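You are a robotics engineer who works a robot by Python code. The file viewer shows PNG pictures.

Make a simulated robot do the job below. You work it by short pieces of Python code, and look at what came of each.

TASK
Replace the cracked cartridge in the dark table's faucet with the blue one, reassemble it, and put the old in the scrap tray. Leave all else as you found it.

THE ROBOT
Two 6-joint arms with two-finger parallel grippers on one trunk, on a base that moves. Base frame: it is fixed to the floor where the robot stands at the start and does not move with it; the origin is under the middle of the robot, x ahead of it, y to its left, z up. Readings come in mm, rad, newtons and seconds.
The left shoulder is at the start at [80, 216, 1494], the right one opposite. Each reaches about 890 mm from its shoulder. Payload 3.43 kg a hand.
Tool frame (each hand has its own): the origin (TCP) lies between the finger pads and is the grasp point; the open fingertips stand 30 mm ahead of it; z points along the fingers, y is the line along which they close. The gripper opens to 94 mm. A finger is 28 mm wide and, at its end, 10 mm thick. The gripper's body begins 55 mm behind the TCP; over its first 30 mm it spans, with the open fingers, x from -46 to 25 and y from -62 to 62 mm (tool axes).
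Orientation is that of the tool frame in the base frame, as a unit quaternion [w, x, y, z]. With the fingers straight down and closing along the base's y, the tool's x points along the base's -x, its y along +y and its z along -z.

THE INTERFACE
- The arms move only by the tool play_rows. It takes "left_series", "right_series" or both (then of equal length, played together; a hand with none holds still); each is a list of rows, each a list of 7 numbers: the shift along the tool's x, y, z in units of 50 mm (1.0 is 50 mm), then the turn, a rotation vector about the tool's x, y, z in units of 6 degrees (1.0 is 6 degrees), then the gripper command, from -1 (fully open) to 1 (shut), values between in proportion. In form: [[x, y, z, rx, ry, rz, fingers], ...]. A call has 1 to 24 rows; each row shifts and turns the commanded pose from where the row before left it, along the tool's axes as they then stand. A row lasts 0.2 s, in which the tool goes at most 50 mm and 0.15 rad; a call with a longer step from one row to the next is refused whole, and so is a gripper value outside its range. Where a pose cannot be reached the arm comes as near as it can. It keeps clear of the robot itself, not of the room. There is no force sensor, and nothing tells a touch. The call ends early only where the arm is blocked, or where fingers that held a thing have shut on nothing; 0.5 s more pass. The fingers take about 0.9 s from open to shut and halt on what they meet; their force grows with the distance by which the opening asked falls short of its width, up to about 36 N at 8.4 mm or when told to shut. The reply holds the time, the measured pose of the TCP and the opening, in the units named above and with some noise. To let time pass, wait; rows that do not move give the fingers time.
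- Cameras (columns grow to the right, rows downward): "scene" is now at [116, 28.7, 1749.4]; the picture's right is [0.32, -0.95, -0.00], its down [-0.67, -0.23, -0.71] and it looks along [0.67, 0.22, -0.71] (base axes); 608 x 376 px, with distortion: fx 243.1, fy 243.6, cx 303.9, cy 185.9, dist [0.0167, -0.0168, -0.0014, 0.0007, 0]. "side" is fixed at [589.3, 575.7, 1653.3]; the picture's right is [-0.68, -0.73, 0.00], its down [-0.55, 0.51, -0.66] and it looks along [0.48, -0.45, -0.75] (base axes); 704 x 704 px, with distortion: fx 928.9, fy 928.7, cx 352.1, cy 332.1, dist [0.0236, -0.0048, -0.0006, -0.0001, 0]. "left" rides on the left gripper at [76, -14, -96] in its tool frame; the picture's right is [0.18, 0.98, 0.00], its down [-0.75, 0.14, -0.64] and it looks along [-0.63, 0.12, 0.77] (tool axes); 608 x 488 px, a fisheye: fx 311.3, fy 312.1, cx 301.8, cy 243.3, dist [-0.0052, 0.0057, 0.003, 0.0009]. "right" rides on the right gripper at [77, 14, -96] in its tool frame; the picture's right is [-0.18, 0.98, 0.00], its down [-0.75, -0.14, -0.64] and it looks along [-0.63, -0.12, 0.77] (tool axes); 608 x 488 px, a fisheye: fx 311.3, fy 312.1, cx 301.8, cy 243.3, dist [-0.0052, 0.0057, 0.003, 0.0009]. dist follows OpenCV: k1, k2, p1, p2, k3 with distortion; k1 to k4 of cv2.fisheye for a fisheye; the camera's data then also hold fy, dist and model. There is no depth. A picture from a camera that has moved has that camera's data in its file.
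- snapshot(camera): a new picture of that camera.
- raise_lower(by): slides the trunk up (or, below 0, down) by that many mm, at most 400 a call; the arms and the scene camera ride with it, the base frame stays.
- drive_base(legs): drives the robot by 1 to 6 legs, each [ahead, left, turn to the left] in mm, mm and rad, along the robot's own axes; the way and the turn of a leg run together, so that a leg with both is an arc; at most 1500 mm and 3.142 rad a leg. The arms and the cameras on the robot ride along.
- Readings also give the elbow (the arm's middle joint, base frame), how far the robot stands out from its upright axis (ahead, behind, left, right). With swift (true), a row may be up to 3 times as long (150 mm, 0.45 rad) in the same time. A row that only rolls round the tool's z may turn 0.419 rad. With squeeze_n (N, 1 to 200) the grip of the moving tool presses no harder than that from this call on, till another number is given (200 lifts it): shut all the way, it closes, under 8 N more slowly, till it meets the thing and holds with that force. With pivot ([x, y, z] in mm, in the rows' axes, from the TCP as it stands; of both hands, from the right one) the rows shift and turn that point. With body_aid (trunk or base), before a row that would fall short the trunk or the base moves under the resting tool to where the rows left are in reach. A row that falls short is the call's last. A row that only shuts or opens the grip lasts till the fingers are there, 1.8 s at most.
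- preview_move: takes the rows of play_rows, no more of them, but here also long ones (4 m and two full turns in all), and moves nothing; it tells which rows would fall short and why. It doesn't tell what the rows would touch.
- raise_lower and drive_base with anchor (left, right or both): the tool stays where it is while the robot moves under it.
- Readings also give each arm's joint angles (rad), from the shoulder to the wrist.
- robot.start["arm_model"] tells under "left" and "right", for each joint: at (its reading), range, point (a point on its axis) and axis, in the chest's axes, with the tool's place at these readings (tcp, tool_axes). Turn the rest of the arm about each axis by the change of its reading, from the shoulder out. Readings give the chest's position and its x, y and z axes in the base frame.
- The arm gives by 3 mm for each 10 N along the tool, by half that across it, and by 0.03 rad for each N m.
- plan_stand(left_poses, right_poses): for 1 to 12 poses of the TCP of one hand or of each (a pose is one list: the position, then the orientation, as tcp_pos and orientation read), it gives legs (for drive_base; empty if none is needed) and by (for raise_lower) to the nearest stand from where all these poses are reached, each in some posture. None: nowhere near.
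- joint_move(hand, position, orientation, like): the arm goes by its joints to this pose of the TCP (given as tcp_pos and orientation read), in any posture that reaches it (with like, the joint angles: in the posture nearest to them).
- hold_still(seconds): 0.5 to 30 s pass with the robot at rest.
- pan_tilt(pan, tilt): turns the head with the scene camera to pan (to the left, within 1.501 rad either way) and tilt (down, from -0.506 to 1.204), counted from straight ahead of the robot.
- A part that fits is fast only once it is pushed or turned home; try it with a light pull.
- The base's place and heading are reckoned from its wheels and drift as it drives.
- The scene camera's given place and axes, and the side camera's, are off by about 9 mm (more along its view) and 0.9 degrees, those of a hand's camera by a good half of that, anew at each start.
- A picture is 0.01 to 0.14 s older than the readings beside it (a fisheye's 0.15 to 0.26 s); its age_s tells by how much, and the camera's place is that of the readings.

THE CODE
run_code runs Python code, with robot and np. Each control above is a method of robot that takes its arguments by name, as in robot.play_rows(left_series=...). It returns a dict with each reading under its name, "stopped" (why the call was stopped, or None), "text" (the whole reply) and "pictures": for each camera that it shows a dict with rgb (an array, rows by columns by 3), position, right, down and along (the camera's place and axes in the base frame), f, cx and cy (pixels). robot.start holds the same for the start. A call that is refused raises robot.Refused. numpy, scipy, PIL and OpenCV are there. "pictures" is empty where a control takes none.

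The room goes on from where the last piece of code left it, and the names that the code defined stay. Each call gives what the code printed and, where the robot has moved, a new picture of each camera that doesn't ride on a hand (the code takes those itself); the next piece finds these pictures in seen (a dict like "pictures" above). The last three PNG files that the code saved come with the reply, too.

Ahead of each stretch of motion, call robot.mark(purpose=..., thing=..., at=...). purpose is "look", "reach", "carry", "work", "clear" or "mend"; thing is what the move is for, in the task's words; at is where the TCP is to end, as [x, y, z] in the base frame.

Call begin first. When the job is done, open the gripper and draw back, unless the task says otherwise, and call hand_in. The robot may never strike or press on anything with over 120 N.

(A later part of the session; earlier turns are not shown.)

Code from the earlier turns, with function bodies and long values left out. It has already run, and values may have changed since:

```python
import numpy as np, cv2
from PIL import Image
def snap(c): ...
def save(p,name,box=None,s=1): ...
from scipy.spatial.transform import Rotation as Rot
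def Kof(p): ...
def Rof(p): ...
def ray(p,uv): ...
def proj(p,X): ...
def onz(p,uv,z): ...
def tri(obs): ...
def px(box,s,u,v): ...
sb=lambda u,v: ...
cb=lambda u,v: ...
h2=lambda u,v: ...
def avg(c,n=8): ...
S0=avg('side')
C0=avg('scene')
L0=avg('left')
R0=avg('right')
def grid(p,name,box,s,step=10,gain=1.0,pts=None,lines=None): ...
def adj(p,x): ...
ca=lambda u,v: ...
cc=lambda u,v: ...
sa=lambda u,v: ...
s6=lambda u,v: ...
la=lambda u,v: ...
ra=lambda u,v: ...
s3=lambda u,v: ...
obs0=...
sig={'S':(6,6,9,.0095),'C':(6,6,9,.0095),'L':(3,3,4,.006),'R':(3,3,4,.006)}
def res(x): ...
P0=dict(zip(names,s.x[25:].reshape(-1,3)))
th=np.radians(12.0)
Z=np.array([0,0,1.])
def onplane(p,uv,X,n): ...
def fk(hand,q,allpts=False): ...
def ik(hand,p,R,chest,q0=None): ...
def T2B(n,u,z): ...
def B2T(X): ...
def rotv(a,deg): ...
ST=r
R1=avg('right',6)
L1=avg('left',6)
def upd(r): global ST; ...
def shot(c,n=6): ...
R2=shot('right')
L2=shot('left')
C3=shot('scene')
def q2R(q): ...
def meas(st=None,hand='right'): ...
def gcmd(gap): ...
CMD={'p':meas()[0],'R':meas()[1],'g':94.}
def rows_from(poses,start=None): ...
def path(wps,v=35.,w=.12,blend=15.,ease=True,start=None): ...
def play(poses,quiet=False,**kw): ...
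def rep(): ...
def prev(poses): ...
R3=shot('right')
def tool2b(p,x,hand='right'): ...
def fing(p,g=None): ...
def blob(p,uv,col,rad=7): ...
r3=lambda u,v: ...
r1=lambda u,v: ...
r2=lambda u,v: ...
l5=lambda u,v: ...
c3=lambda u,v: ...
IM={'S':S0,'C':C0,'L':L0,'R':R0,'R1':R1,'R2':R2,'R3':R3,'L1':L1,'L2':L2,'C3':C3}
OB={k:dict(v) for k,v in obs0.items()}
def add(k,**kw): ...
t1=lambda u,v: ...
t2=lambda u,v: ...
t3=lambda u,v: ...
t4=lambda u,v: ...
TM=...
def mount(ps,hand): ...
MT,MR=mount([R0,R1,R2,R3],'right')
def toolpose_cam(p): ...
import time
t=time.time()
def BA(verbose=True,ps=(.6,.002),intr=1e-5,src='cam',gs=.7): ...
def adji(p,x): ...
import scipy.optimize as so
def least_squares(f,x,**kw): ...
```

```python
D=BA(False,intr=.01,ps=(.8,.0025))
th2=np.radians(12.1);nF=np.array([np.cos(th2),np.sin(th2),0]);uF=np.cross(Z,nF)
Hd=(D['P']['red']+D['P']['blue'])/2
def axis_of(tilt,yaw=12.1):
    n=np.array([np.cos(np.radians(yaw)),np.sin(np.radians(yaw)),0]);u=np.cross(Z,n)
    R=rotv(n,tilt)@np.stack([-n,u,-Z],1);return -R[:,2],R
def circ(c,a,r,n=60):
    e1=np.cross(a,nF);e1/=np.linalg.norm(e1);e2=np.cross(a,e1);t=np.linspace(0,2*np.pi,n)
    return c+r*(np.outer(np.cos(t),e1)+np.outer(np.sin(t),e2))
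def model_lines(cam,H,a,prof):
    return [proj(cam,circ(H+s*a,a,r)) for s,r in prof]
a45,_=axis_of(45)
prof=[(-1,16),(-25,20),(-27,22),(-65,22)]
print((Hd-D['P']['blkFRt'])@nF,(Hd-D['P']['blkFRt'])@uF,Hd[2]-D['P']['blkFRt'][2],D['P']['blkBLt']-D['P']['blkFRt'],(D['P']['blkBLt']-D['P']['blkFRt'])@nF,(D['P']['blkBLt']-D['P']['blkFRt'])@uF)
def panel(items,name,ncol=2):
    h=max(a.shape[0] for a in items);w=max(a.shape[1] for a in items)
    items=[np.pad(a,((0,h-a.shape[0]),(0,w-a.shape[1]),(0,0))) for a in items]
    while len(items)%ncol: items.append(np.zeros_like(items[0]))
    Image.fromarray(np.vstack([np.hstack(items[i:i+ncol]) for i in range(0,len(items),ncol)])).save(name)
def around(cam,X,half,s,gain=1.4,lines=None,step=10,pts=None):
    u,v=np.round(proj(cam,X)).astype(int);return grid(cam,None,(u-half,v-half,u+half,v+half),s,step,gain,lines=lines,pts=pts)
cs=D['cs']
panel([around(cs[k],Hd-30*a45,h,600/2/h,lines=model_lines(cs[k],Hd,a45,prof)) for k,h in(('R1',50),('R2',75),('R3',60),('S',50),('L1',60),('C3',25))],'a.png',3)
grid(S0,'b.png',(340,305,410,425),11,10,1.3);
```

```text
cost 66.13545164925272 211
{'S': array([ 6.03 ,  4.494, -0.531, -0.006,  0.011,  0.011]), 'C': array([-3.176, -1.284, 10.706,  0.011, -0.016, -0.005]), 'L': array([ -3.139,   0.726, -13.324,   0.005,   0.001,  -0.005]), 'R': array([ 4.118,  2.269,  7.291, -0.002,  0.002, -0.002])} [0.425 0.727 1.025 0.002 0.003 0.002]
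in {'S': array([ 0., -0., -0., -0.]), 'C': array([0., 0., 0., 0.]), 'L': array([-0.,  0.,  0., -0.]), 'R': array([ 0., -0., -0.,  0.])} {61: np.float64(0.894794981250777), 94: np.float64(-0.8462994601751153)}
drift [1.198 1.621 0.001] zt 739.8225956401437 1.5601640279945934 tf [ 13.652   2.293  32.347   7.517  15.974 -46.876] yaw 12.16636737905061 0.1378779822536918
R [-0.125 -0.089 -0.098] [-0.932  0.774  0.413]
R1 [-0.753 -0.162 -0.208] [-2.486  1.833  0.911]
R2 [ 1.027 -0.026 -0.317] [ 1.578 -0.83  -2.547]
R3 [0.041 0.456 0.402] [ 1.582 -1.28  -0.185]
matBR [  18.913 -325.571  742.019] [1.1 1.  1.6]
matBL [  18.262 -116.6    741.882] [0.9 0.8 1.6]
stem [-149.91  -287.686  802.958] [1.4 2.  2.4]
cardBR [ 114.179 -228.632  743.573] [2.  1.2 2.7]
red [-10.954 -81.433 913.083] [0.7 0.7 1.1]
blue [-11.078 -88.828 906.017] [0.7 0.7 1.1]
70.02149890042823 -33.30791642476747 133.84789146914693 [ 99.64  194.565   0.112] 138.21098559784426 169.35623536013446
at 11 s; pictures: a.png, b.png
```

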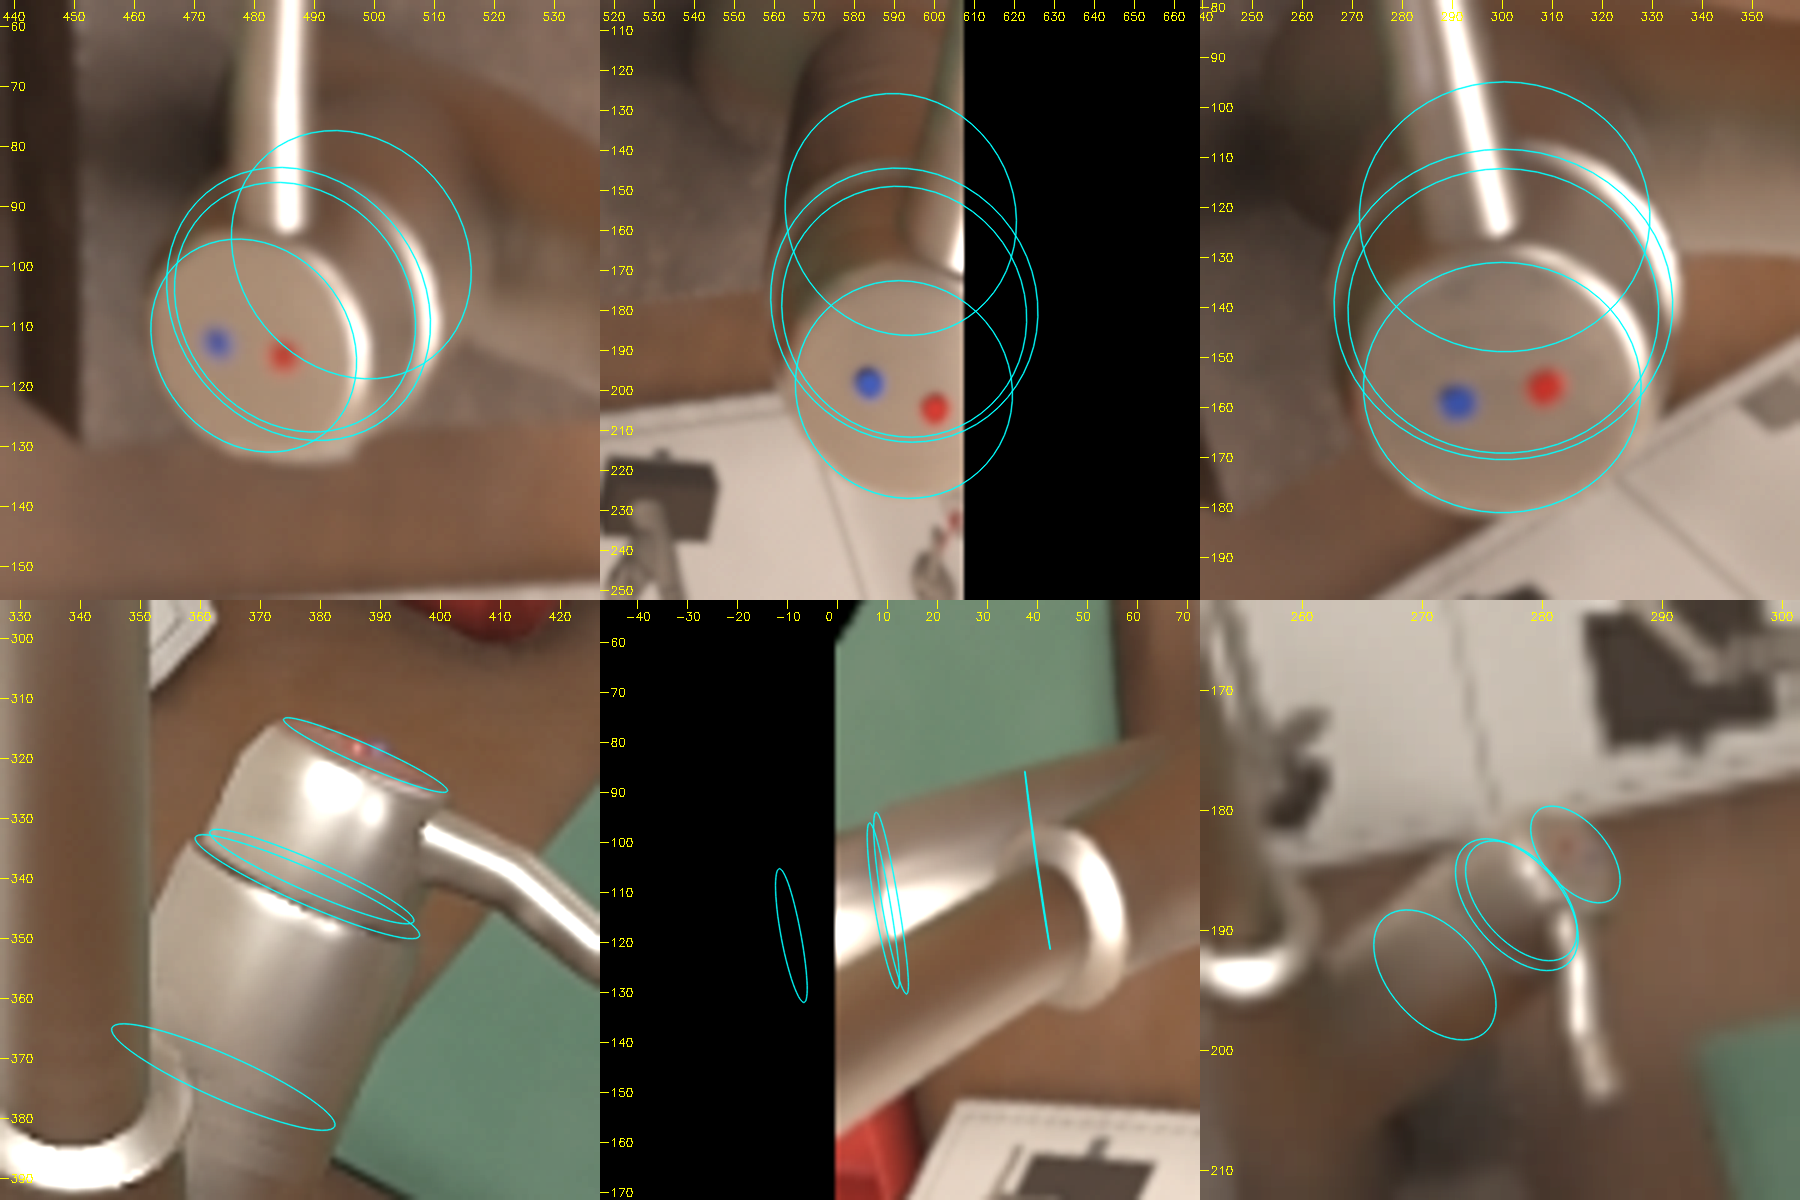

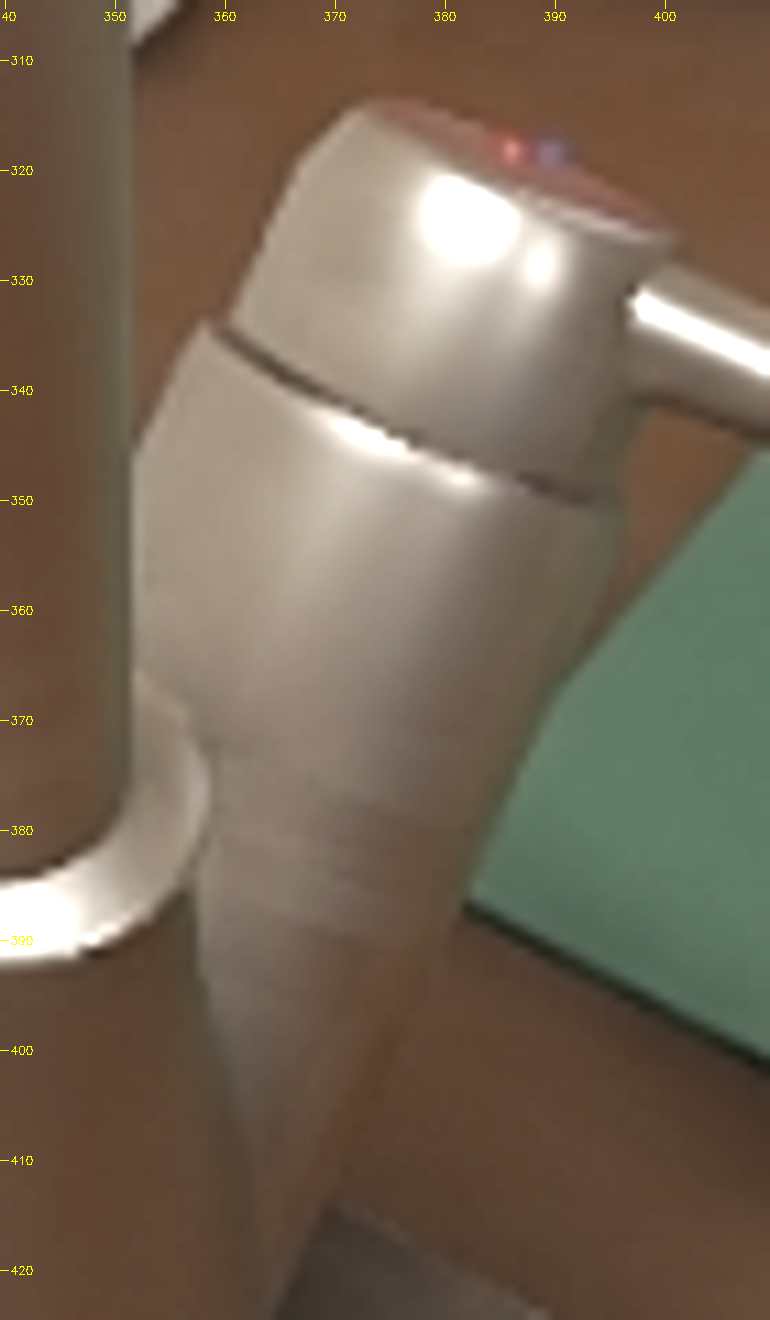

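```python
from scipy.ndimage import map_coordinates,gaussian_filter
def edges(cam,uv,nrm,rng=3,sg=.8,thr=0):
    img=gaussian_filter(cam['rgb'].astype(float),(sg,sg,0));t=np.arange(-rng,rng+.01,.1);out=[];mg=[]
    for q,n in zip(uv,nrm):
        tn=np.array([-n[1],n[0]]);g=0
        for o in(-1,0,1):
            f=lambda d:np.array([map_coordinates(img[...,c],[q[1]+o*tn[1]+(t+d)*n[1],q[0]+o*tn[0]+(t+d)*n[0]],order=1) for c in range(3)])
            g=g+f(.7)-f(-.7)
        m=np.linalg.norm(g,axis=0)/3;i=m.argmax()
        if 0<i<len(t)-1 and m[i]>thr:
            w=np.clip(m-.8*m[i],0,None)*(abs(t-t[i])<1.2);out.append(q+n*(w@t)/w.sum());mg.append(m[i])
    return np.array(out)
def sil(cam,H,a,r,ss,side):
    c=cam['position']-H;c=c-(c@a)*a;d=np.linalg.norm(c);e1=c/d;e2=np.cross(a,e1)
    o=r*(r/d*e1+side*np.sqrt(1-(r/d)**2)*e2)
    return proj(cam,H+o+np.outer(ss,a))
def normals(uv):
    t=np.gradient(uv,axis=0);t/=np.linalg.norm(t,axis=1)[:,None];return np.c_[t[:,1],-t[:,0]]
def raydist(cam,uv,H,a):
    d=np.atleast_2d(ray(cam,uv));n=np.cross(d,a);n/=np.linalg.norm(n,axis=1)[:,None];w=cam['position']-H
    b=d@a;s=(w@a-b*(d@w))/(1-b*b)
    return n@w,s
E={}
for k,side,ss in[('S',1,np.arange(-125,-30,3.)),('S',-1,np.arange(-125,-30,3.)),('L1',1,np.arange(-90,-30,3.)),('L1',-1,np.arange(-90,-30,3.)),('R2',1,np.arange(-100,-30,4.)),('R2',-1,np.arange(-100,-30,4.)),('C3',1,np.arange(-110,-30,5.)),('C3',-1,np.arange(-110,-30,5.))]:
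    uv=sil(cs[k],Hd,a45,23,ss,side);e=edges(cs[k],uv,normals(uv),2.5,thr=4)
    if len(e)>2:
        d,s_=raydist(cs[k],e,Hd,a45);print(k,side,' '.join('%d:%.1f'%(a,b) for a,b in zip(s_,d)))
```

```text
S 1 -121:24.7 -118:23.6 -115:23.2 -112:23.2 -109:23.1 -106:23.1 -103:23.1 -101:20.7 -98:20.7 -95:20.7 -92:20.8 -89:20.8 -86:20.9 -77:20.9 -73:23.6 -70:23.7 -67:23.6 -64:23.5 -61:23.6 -58:23.6 -55:23.6 -52:23.7 -49:23.8 -46:24.2 -43:25.1 -34:23.4 -31:23.1
S -1 -124:-23.6 -121:-24.9 -89:-20.9 -50:-21.1 -47:-22.3 -43:-23.4 -40:-23.5 -37:-23.4 -34:-23.4 -31:-23.3
L1 1 -89:23.4 -86:23.0 -84:22.9 -80:23.0 -77:23.1 -74:23.2 -71:23.1 -68:23.1 -65:23.1 -62:23.1 -59:23.1 -56:23.0 -54:23.0 -51:23.0 -48:22.9 -45:23.0 -41:23.0 -39:22.9 -36:22.9 -33:22.9
L1 -1 -90:-25.1 -86:-20.4 -83:-21.0 -81:-24.8 -74:-23.0 -72:-24.3 -69:-24.4 -66:-24.9 -63:-25.2
R2 1 -99:23.4 -95:23.4 -91:23.5 -87:23.5 -83:23.5 -79:23.6 -75:23.6 -71:23.7 -67:23.6 -63:23.6 -59:23.6 -55:23.6 -51:23.6 -47:23.7 -43:23.8 -39:24.0 -35:24.0 -31:24.0
C3 1 -110:22.8 -105:22.8 -99:23.1 -94:23.3 -89:23.5 -84:23.2 -80:22.3 -75:21.1 -34:27.0
C3 -1 -109:-28.6 -104:-27.9 -99:-27.7 -94:-27.8 -89:-29.3 -85:-16.7 -79:-25.7 -74:-25.7 -69:-25.2 -64:-24.7 -59:-24.4 -54:-24.2 -49:-24.0 -44:-23.8 -34:-30.4
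at 11 s; pictures: none, as the robot has not moved
```

```python
CAL=D['cal'];cs=D['cs'];Sc=cs['S']
def cR(p): return adj(p,CAL['R'])
def cS(p):
    q=dict(Sc);q['rgb']=p['rgb'];q['st']=p.get('st');return q
def cC(p): return adj(p,CAL['C'])
AX,RB=axis_of(45,12.1);H=Hd.copy()
def inB(X): 
    v=RB.T@(np.array(X)-H);return v*np.array([1,1,-1])   # (tool x, tool y, s)
def atB(s,x=0,y=0): return H+s*AX+x*RB[:,0]+y*RB[:,1]
def look(n=5,side=True):
    p=shot('right',n);q=shot('side',n) if side else None
    a,R=toolpose_cam(p);b,R2=meas()
    print(' cmd',inB(CMD['p']),'cam',inB(a),np.degrees(Rot.from_matrix(CMD['R'].T@R).as_rotvec()),'tcp',inB(b),np.degrees(Rot.from_matrix(CMD['R'].T@R2).as_rotvec()))
    p['cmd']=dict(CMD);return p,q
def mark(purpose,thing,at): robot.mark(purpose=purpose,thing=thing,at=[round(float(a),1) for a in at])
print(inB(CMD['p']),inB(toolpose_cam(R3)[0]),inB(meas()[0]),inB(D['tp']['R3'][0]))
print([np.degrees(Rot.from_matrix(CMD['R'].T@R).as_rotvec()) for R in(toolpose_cam(R3)[1],meas()[1],D['tp']['R3'][1])])
CMD['p']=(toolpose_cam(R3)[0]+meas()[0]+D['tp']['R3'][0])/3
mark('reach','faucet handle',atB(9))
play(path([(atB(45),RB,56,25),(atB(9),RB,56,15)]))
R4,S4=look()
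prof=[(-2,16.5),(-9,19),(-26,19.7),(-29,23.3),(-70,23.3)]
def tipl(p,g=None):
    g=(g or p['st']['right_finger_gap'])/2+2.3;a,R=toolpose_cam(p)
    return [a+np.array([[13.7,sy*g,0],[13.7,sy*g,32.3],[-13.7,sy*g,32.3],[-13.7,sy*g,0]])@R.T for sy in(1,-1)]
c=cR(R4);grid(c,'a.png',(190,60,420,330),4,10,1.4,lines=model_lines(c,H,AX,prof)+[proj(c,l) for l in tipl(R4)],pts=[proj(c,D['P'][k]) for k in('red','blue')])
c=cS(S4);grid(c,'b.png',(330,250,470,400),7,10,1.3,lines=[proj(c,l) for l in tipl(R4)]);
```

```text
[ 2.076 -1.708 73.102] [ 3.385 -2.775 72.763] [ 4.147 -2.479 72.412] [ 3.249 -2.182 72.737]
[array([ 0.222, -0.144,  0.141]), array([ 0.074, -0.168,  0.127]), array([ 0.148, -0.216,  0.085])]
t 12.2 T [-10.664 -91.389 915.   ] err tool [-0.341 -0.573  0.72 ] deg [ 0.062 -0.134  0.241] gap 56.0 q [-0.033, 0.393, 0.0, 1.381, 0.791, -1.698, 0.161] chest [469.0, 19.1, 1353.6]
 cmd [-0.  0.  9.] cam [-1.056 -0.21   9.077] [ 0.168 -0.126  0.199] tcp [-0.341 -0.573  8.28 ] [ 0.062 -0.134  0.241]
at 12 s; pictures: scene, side, a.png, b.png
```

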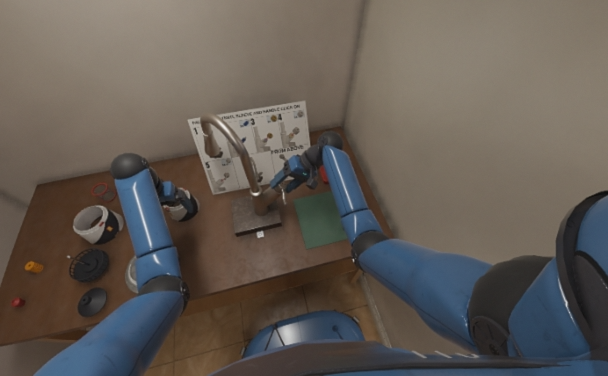

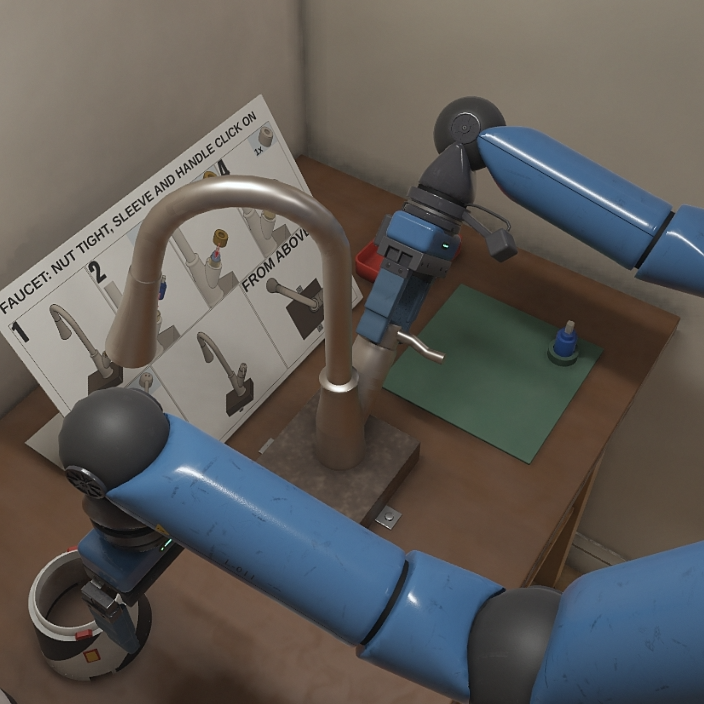

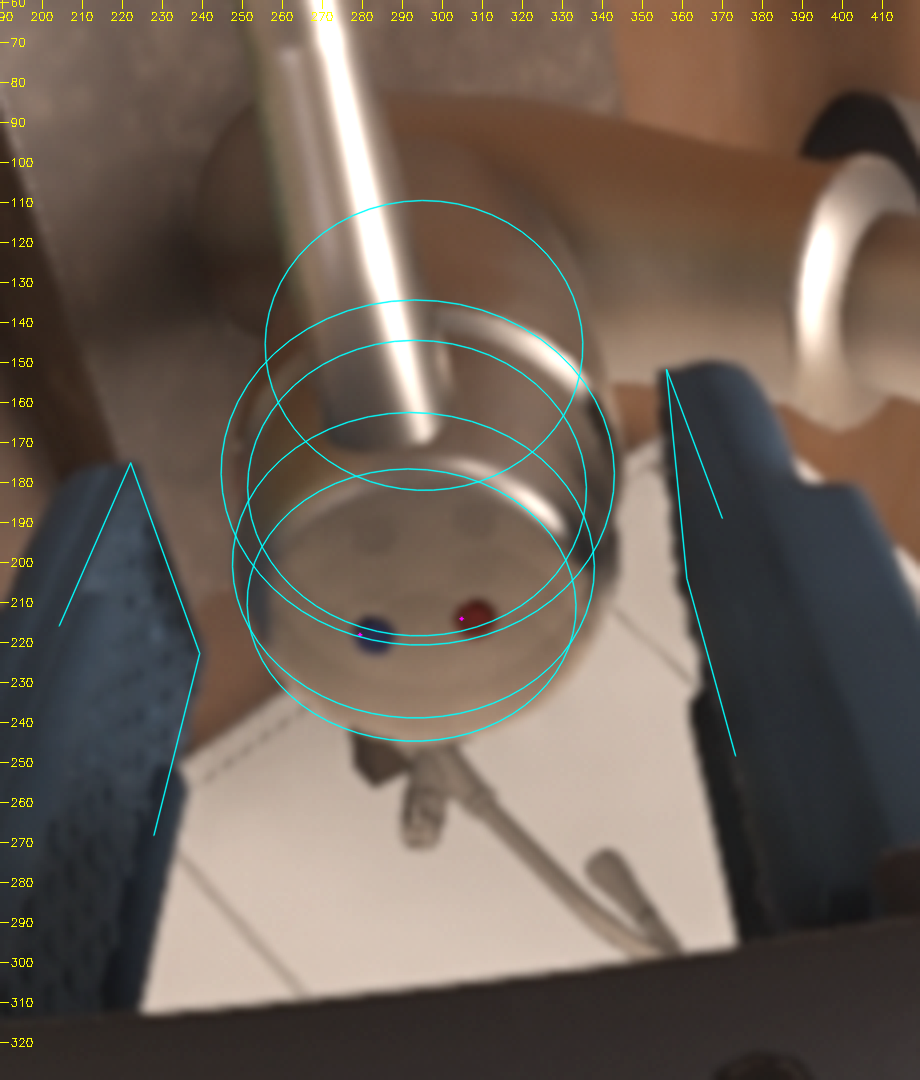

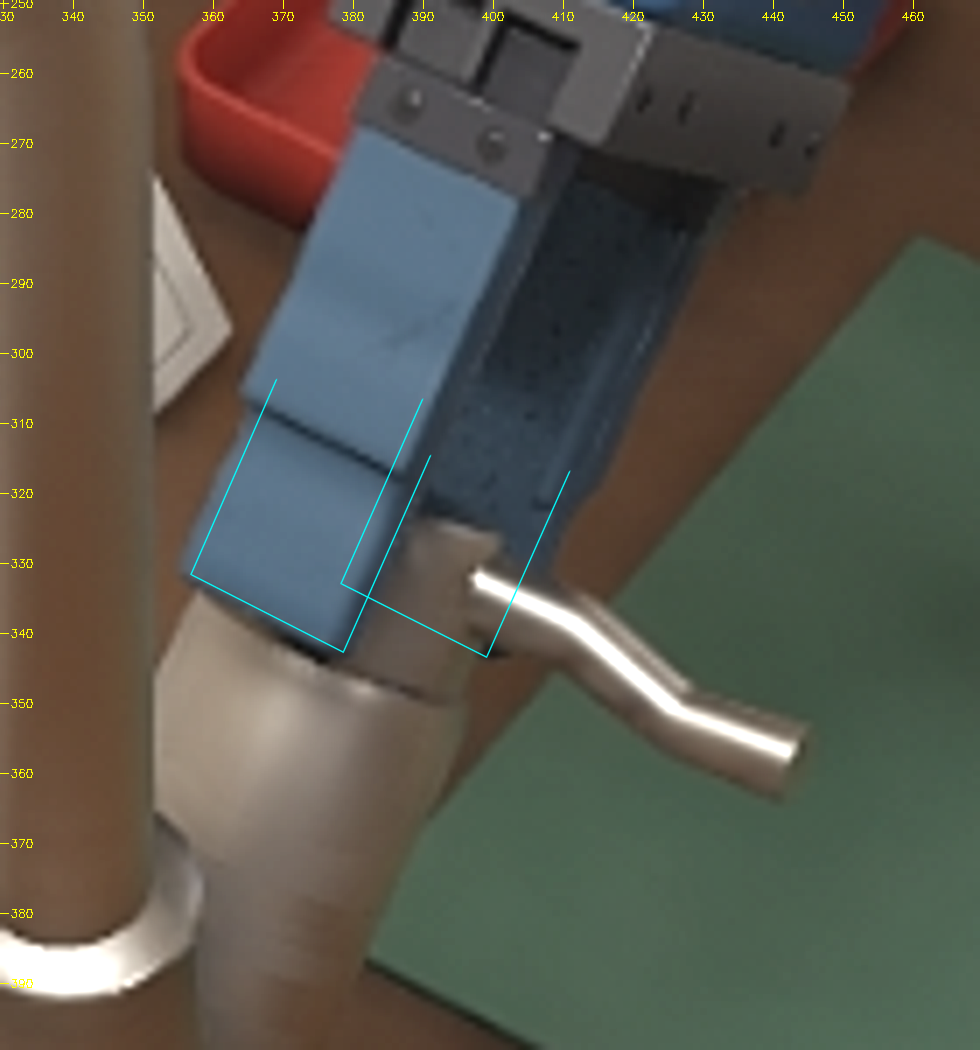

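```python
grid(R4,'a.png',(150,0,400,260),5,10,1.5,pts=[proj(cR(R4),D['P'][k]) for k in D['P'] if k[:3] in('blk','scr','mat')]);
```

```text
at 12 s; pictures: a.png
```

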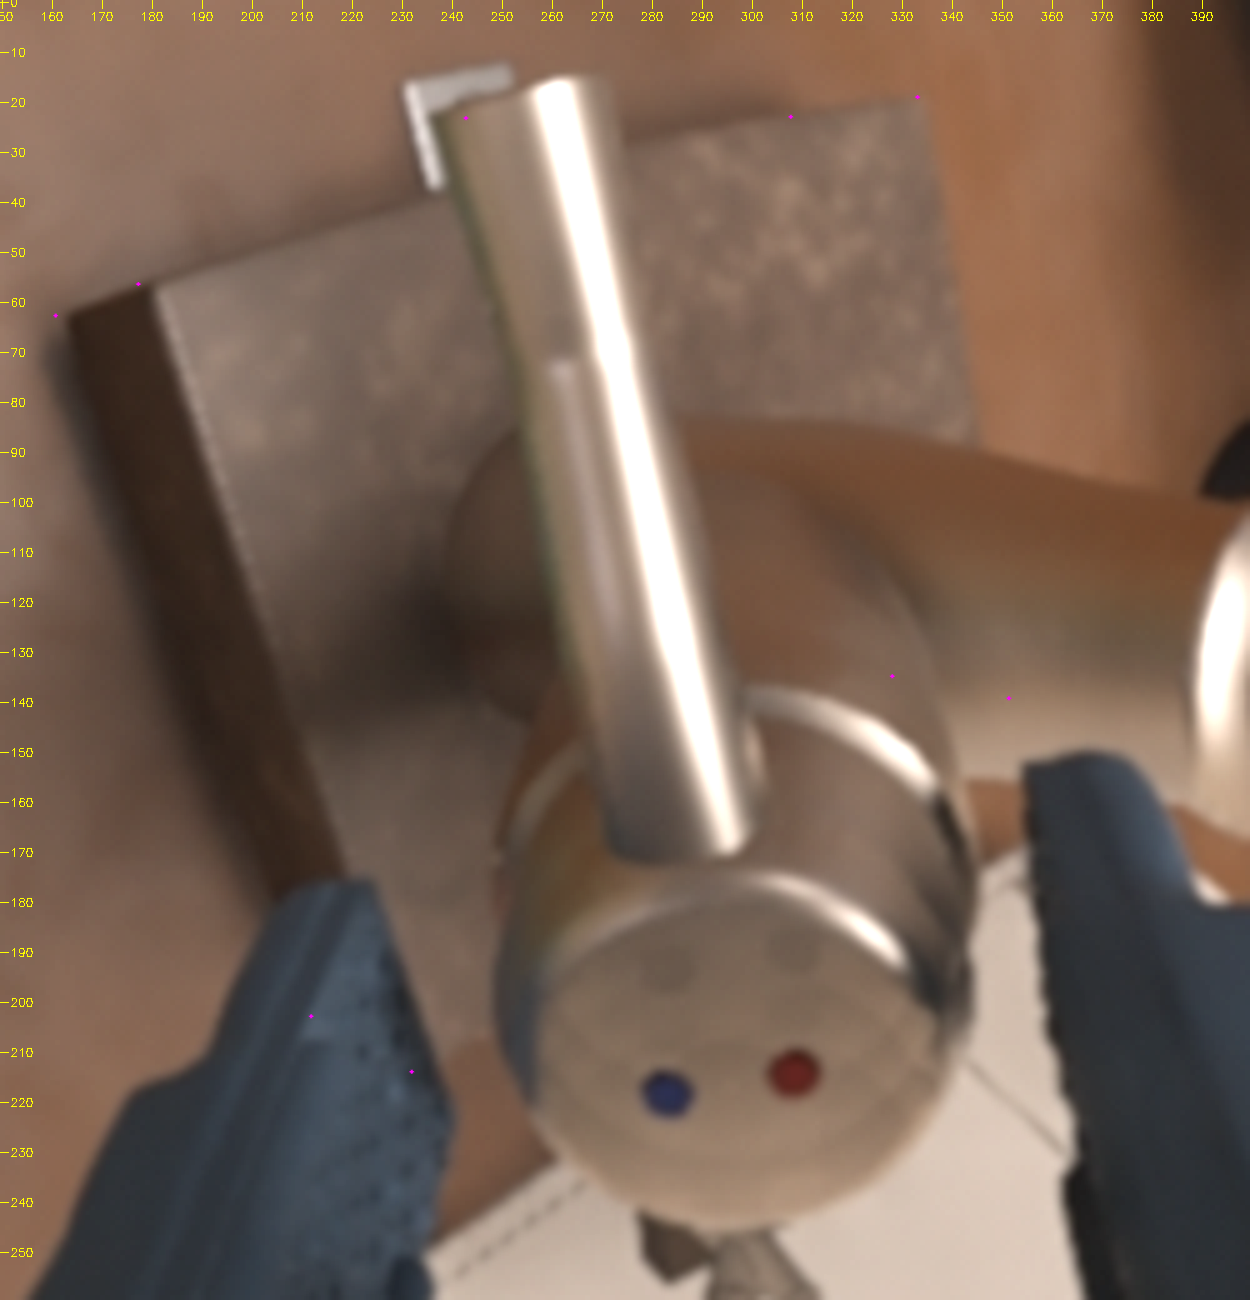

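```python
r4=lambda u,v:px((150,0),5,u,v);t5=lambda u,v:px((330,250),7,u,v)
def fuse(p):
    q=dict(p);a,R=toolpose_cam(p);b,R2=meas(p['st']);a=(a+b)/2;R=Rot.from_matrix([R,R2]).mean().as_matrix()
    q['position']=a+R@MT;q['right'],q['down'],q['along']=(R@MR).T;return q
IM['R4']=fuse(R4);IM['R3']=fuse(R3);IM['R2']=fuse(R2);IM['R1']=fuse(R1)
add('red',R4=blob(R4,r4(793,1072),'r',9));add('blue',R4=blob(R4,r4(667,1094),'b',9))
add('blkFRb',R4=r4(63,316));add('blkFRt',R4=r4(151,286));add('blkFLt',R4=r4(924,94))
TM+=[('R4','R4','tip',1,1,r4(1021,763)),('R4','R4','tip',1,-1,r4(373,878)),('R4','R4','tip',-1,-1,r4(456,1112)),('R4','S','scr',-1,1,t5(407,105)),('R4','S','scr',1,1,t5(493,146))]
D=BA(False,intr=.3,ps=(.6,.002),gs=1.5)
Hd=(D['P']['red']+D['P']['blue'])/2;a,R=D['tp']['R4']
print('H new',inB(Hd),'tool',inB(a),'H in tool',R.T@(Hd-a),'rot',np.degrees(Rot.from_matrix(RB.T@R).as_rotvec()))
```

```text
cost 72.13706242481346 231
{'S': array([ 6.824,  4.568, -0.533, -0.006,  0.011,  0.011]), 'C': array([-2.955, -2.311,  9.508,  0.009, -0.015, -0.004]), 'L': array([ -3.761,   0.574, -12.586,   0.005,   0.001,  -0.006]), 'R': array([ 4.136,  2.642,  6.73 , -0.001,  0.001, -0.002])} [0.362 0.62  0.876 0.003 0.003 0.002]
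in {'S': array([ 0.   , -0.027,  0.01 , -0.   ]), 'C': array([ 0.001,  0.138,  0.139, -0.   ]), 'L': array([-0.002,  0.015,  0.121, -0.001]), 'R': array([ 0.   , -0.247, -0.124,  0.001])} {56: np.float64(-1.0469551506145014), 61: np.float64(1.7650224324545476), 94: np.float64(-0.45331330166664857)}
drift [2.15  1.424 0.002] zt 740.8594705550549 1.2464141533265287 tf [ 13.617   1.981  31.869   7.497  15.672 -47.12 ] yaw 12.209607486019914 0.12077795097963116
R [-0.148 -0.038 -0.072] [-0.489  0.813  0.576]
R1 [-1.067 -0.095  0.089] [-1.328  2.092  0.993]
R2 [ 0.792  0.132 -0.571] [ 2.042 -0.925 -1.577]
R3 [0.326 0.714 0.748] [ 1.051 -1.217 -0.084]
R4 [ 0.046 -0.515 -0.277] [-1.502  0.376 -0.623]
matBR [  18.87  -325.147  743.058] [0.9 0.9 1.3]
matBL [  18.082 -116.404  742.918] [0.8 0.8 1.3]
stem [-149.702 -287.396  803.911] [1.4 1.9 2.2]
cardBR [ 113.826 -228.234  744.756] [1.9 1.2 2.5]
red [-11.048 -81.364 913.928] [0.5 0.6 0.8]
blue [-11.18  -88.7   906.857] [0.5 0.6 0.8]
H new [0.098 0.666 0.526] tool [-0.635 -0.95   8.846] H in tool [0.76  1.64  8.313] rot [ 0.195 -0.127  0.273]
at 12 s; pictures: none, as the robot has not moved
```

```python
CAL=D['cal'];INR=D['in']['R'];cs=D['cs'];Sc=cs['S']
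def cR(p): return adji(adj(fuse(p),CAL['R']),INR)
H=atB(.5,.5,1.2);AX,RB=axis_of(45,12.15)
def hold(g,n=1): return [(CMD['p'],CMD['R'],g)]*n
play([(atB(8.5),RB,48),(atB(8.5),RB,0)])
R5,S5=look()
print('dots',blob(R5,r4(775,1072),'r',12),blob(R5,r4(650,1094),'b',12))
if 33<ST['right_finger_gap']<42:
    mark('work','faucet handle',atB(50))
    play(path([(atB(28),RB,0,5),(atB(50),RB,0,11)]))
    R6,S6=look()
    print('dots',blob(R6,r4(775,1072),'r',12),blob(R6,r4(650,1094),'b',12))
    panel([grid(p,None,(190,40,420,310),3.5,10,1.4) for p in(R5,R6)],'a.png')
    panel([grid(p,None,(330,250,480,400),5.5,10,1.3) for p in(S5,S6)],'b.png')
```

```text
t 13.8 T [-11.491 -89.987 916.8  ] err tool [-0.012  0.493  0.44 ] deg [0.054 0.172 0.048] gap 40.0 q [-0.033, 0.393, 0.0, 1.382, 0.792, -1.703, 0.157] chest [469.8, 21.4, 1353.4]
 cmd [ 0.  -0.   8.5] cam [0.622 0.129 8.35 ] [ 0.165  0.055 -0.008] tcp [-0.012  0.493  8.06 ] [0.054 0.172 0.048]
dots (np.float64(304.3400926998841), np.float64(218.8957126303592)) (np.float64(279.3125813449024), np.float64(222.4650759219089))
t 15.5 T [  -9.324 -120.198  947.3  ] err tool [-2.099  0.694 -0.993] deg [-0.189  0.049 -0.016] gap 40.0 q [0.028, 0.412, 0.0, 1.454, 0.817, -1.806, 0.182] chest [469.7, 21.5, 1353.4]
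 cmd [-0. -0. 50.] cam [-3.249  0.662 53.155] [-0.17   0.019 -0.098] tcp [-2.099  0.694 50.993] [-0.189  0.049 -0.016]
dots (np.float64(304.3398203592814), np.float64(218.83982035928145)) (np.float64(279.3000614250614), np.float64(222.5168918918919))
at 16 s; pictures: scene, side, a.png, b.png
```

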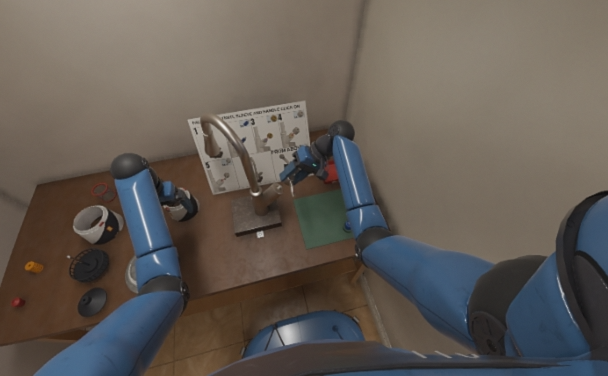

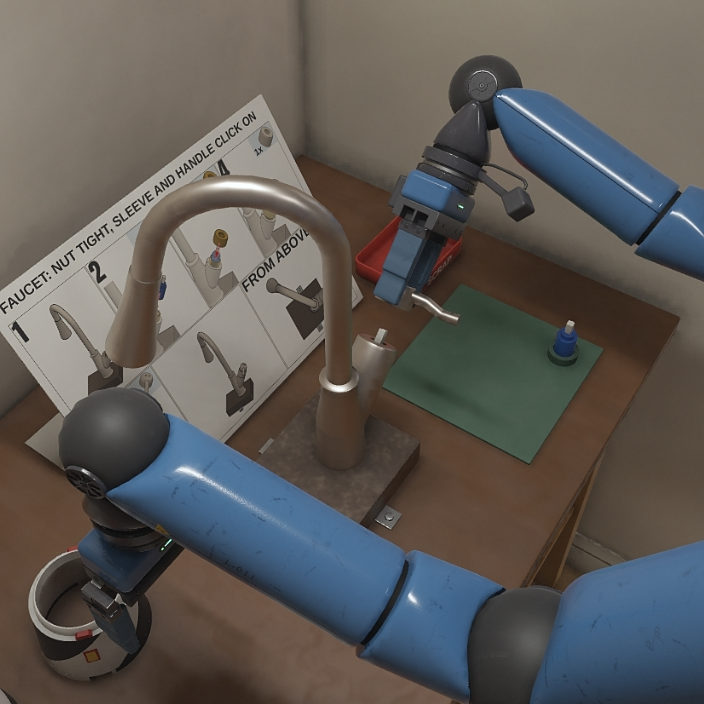

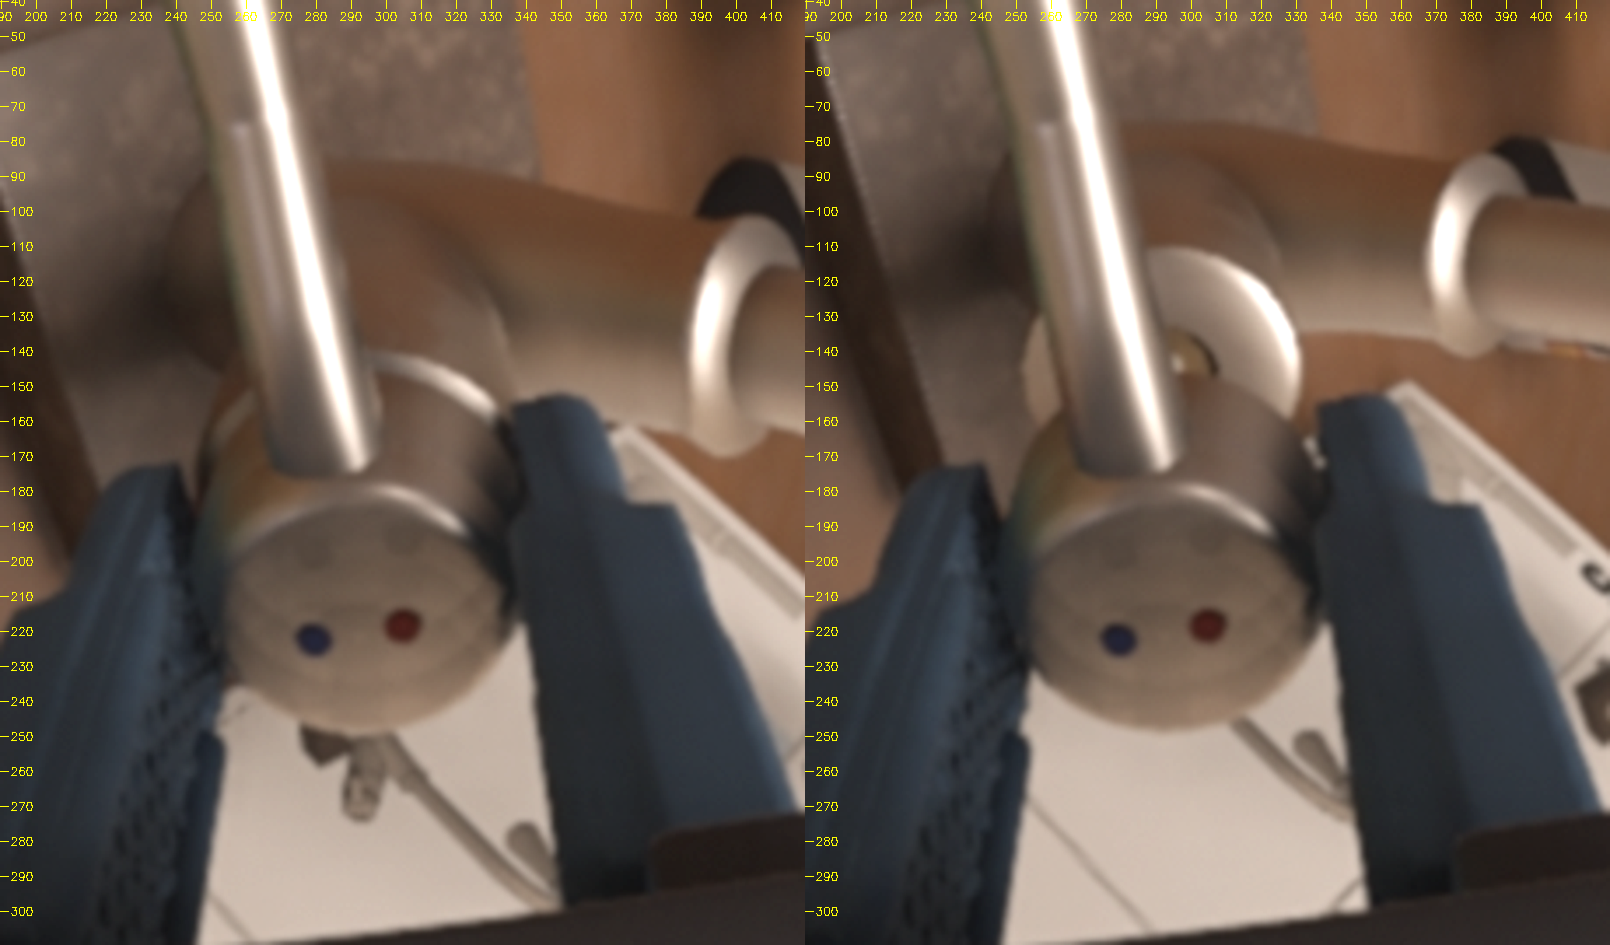

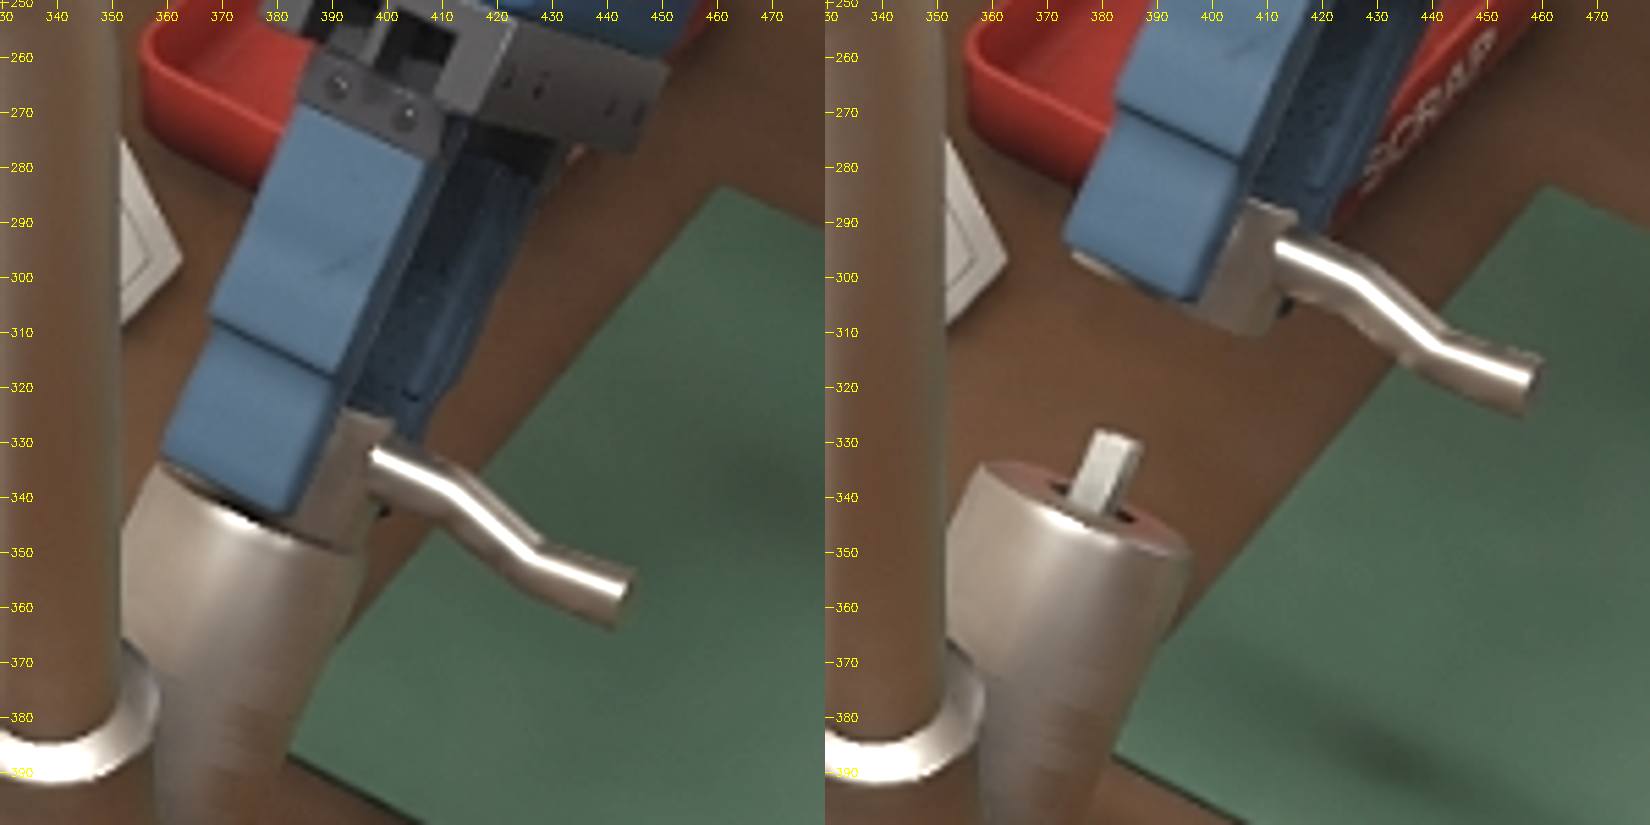

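```python
lt=D['P']['levertip'];lt=onplane(Sc,s6(864,415),H,RB[:,1]);print(inB(lt),proj(Sc,lt+41.5*AX)-proj(Sc,lt))
def track(pa,pb,uv,half=8,guess=(0,0),rng=6):
    A=pa['rgb'].astype(np.float32);B=pb['rgb'].astype(np.float32);u,v=int(round(uv[0])),int(round(uv[1]));gu,gv=u+int(round(guess[0])),v+int(round(guess[1]))
    k=4;T=cv2.resize(A[v-half:v+half+1,u-half:u+half+1],None,fx=k,fy=k,interpolation=cv2.INTER_CUBIC)
    W=cv2.resize(B[gv-half-rng:gv+half+rng+1,gu-half-rng:gu+half+rng+1],None,fx=k,fy=k,interpolation=cv2.INTER_CUBIC)
    m=cv2.matchTemplate(W,T,cv2.TM_CCOEFF_NORMED);j,i=np.unravel_index(m.argmax(),m.shape)
    return np.array([gu-u+i/k-rng,gv-v+j/k-rng]),float(m.max())
d,q=track(S5,S6,(439,356),9,(15,-38));print(d,q,inB(onplane(Sc,np.array(s6(864,415))+d,H,RB[:,1]))-inB(lt))
RD=axis_of(0,12.15)[1];ZM=743.0
PH=T2B(-100,-168,ZM+35.0)
ps=path([(T2B(-60,-165,900),rotv(nF,20)@RD,0),(PH+[0,0,45],RD,0),(PH+[0,0,10],RD,0,20),(PH,RD,0,5)]);prev(ps)
mark('carry','faucet handle',PH)
play(ps)
R7,S7=look()
print('dots',blob(R7,r4(775,1072),'r',12),blob(R7,r4(650,1094),'b',12))
panel([grid(R7,None,(190,0,420,310),3,10,1.4),around(cS(S7),PH-[0,0,20],65,7)],'a.png')
```

```text
[ 74.594   0.    -12.035] [ 16.406 -36.097]
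[ 14.75 -38.5 ] 0.9916512966156006 [-2.687  0.    43.014]
every row is in reach
t 18.2 T [-100.318 -169.762  779.6  ] err tool [ 0.322 -1.761 -1.6  ] deg [-0.126  0.102  0.09 ] gap 40.0 q [-0.199, 0.148, 0.0, 1.485, 0.005, -1.635, 0.185] chest [469.6, 21.3, 1353.4]
 cmd [  88.701 -152.653  -35.087] cam [  86.853 -151.675  -33.001] [-0.158  0.106 -0.008] tcp [  89.024 -152.767  -32.71 ] [-0.126  0.102  0.09 ]
dots (np.float64(304.3459720848445), np.float64(218.7240356083086)) (np.float64(279.34461639160315), np.float64(222.32357753985693))
at 18 s; pictures: scene, side, a.png
```

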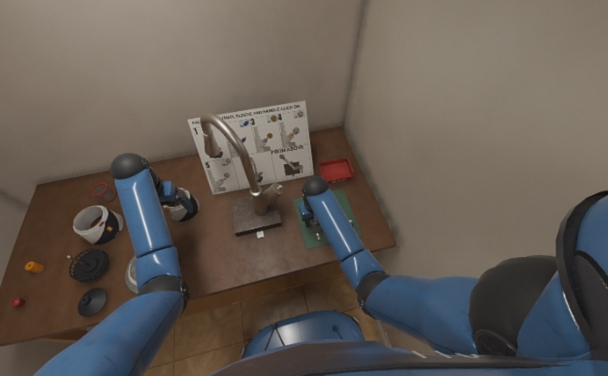

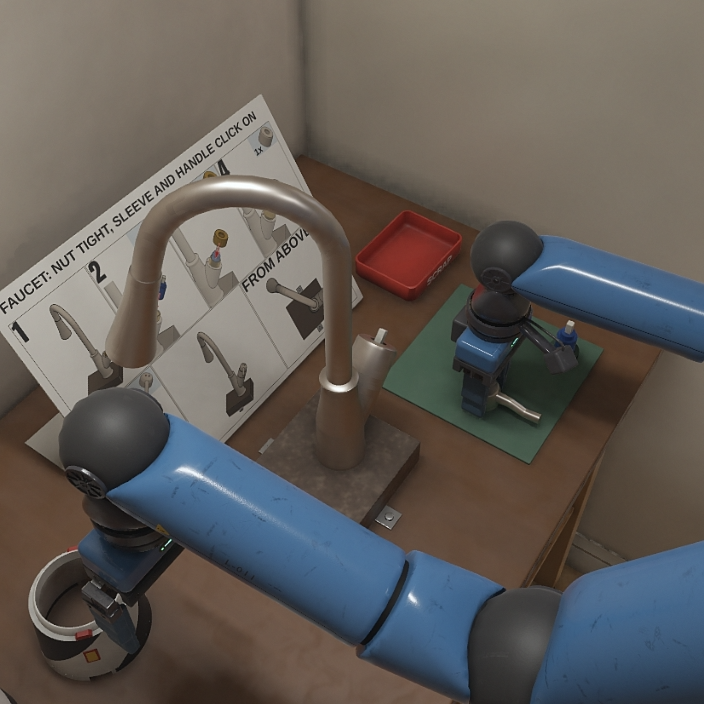

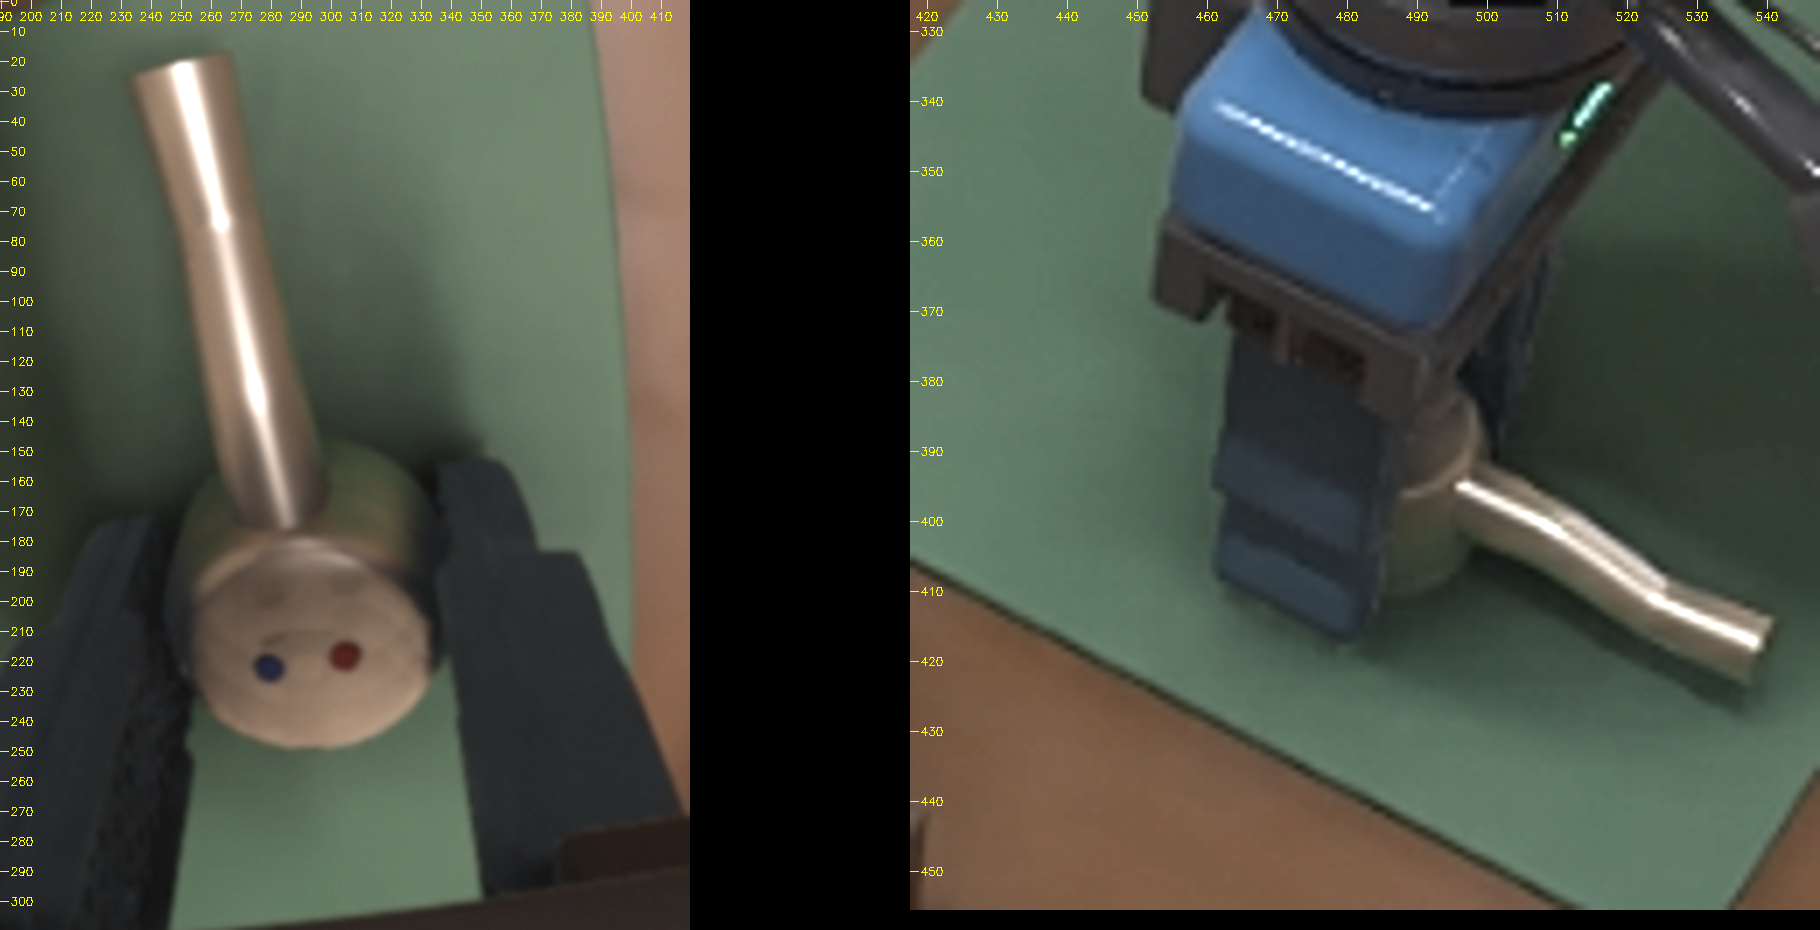

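```python
PH=PH-[0,0,2.0]
play([(PH,RD,0),(PH,RD,0),(PH,RD,58)])
R8,S8=look()
print('dots',blob(R8,r4(775,1072),'r',12),blob(R8,r4(650,1094),'b',12))
panel([grid(R8,None,(190,0,420,310),3,10,1.4),around(cS(S8),PH-[0,0,20],65,7)],'a.png')
```

```text
t 19.3 T [ -99.236 -169.481  777.8  ] err tool [-0.76  -1.483 -1.8  ] deg [-0.24  0.09  0.09] gap 57.9 q [-0.199, 0.15, 0.0, 1.478, 0.005, -1.63, 0.185] chest [469.5, 21.4, 1353.4]
 cmd [  88.701 -154.067  -36.501] cam [  86.916 -154.119  -34.244] [-0.138  0.04   0.018] tcp [  87.941 -153.843  -34.18 ] [-0.24  0.09  0.09]
dots (np.float64(304.7273790951638), np.float64(218.07098283931356)) (np.float64(279.6917157084654), np.float64(221.40666968462352))
at 19 s; pictures: scene, side, a.png
```

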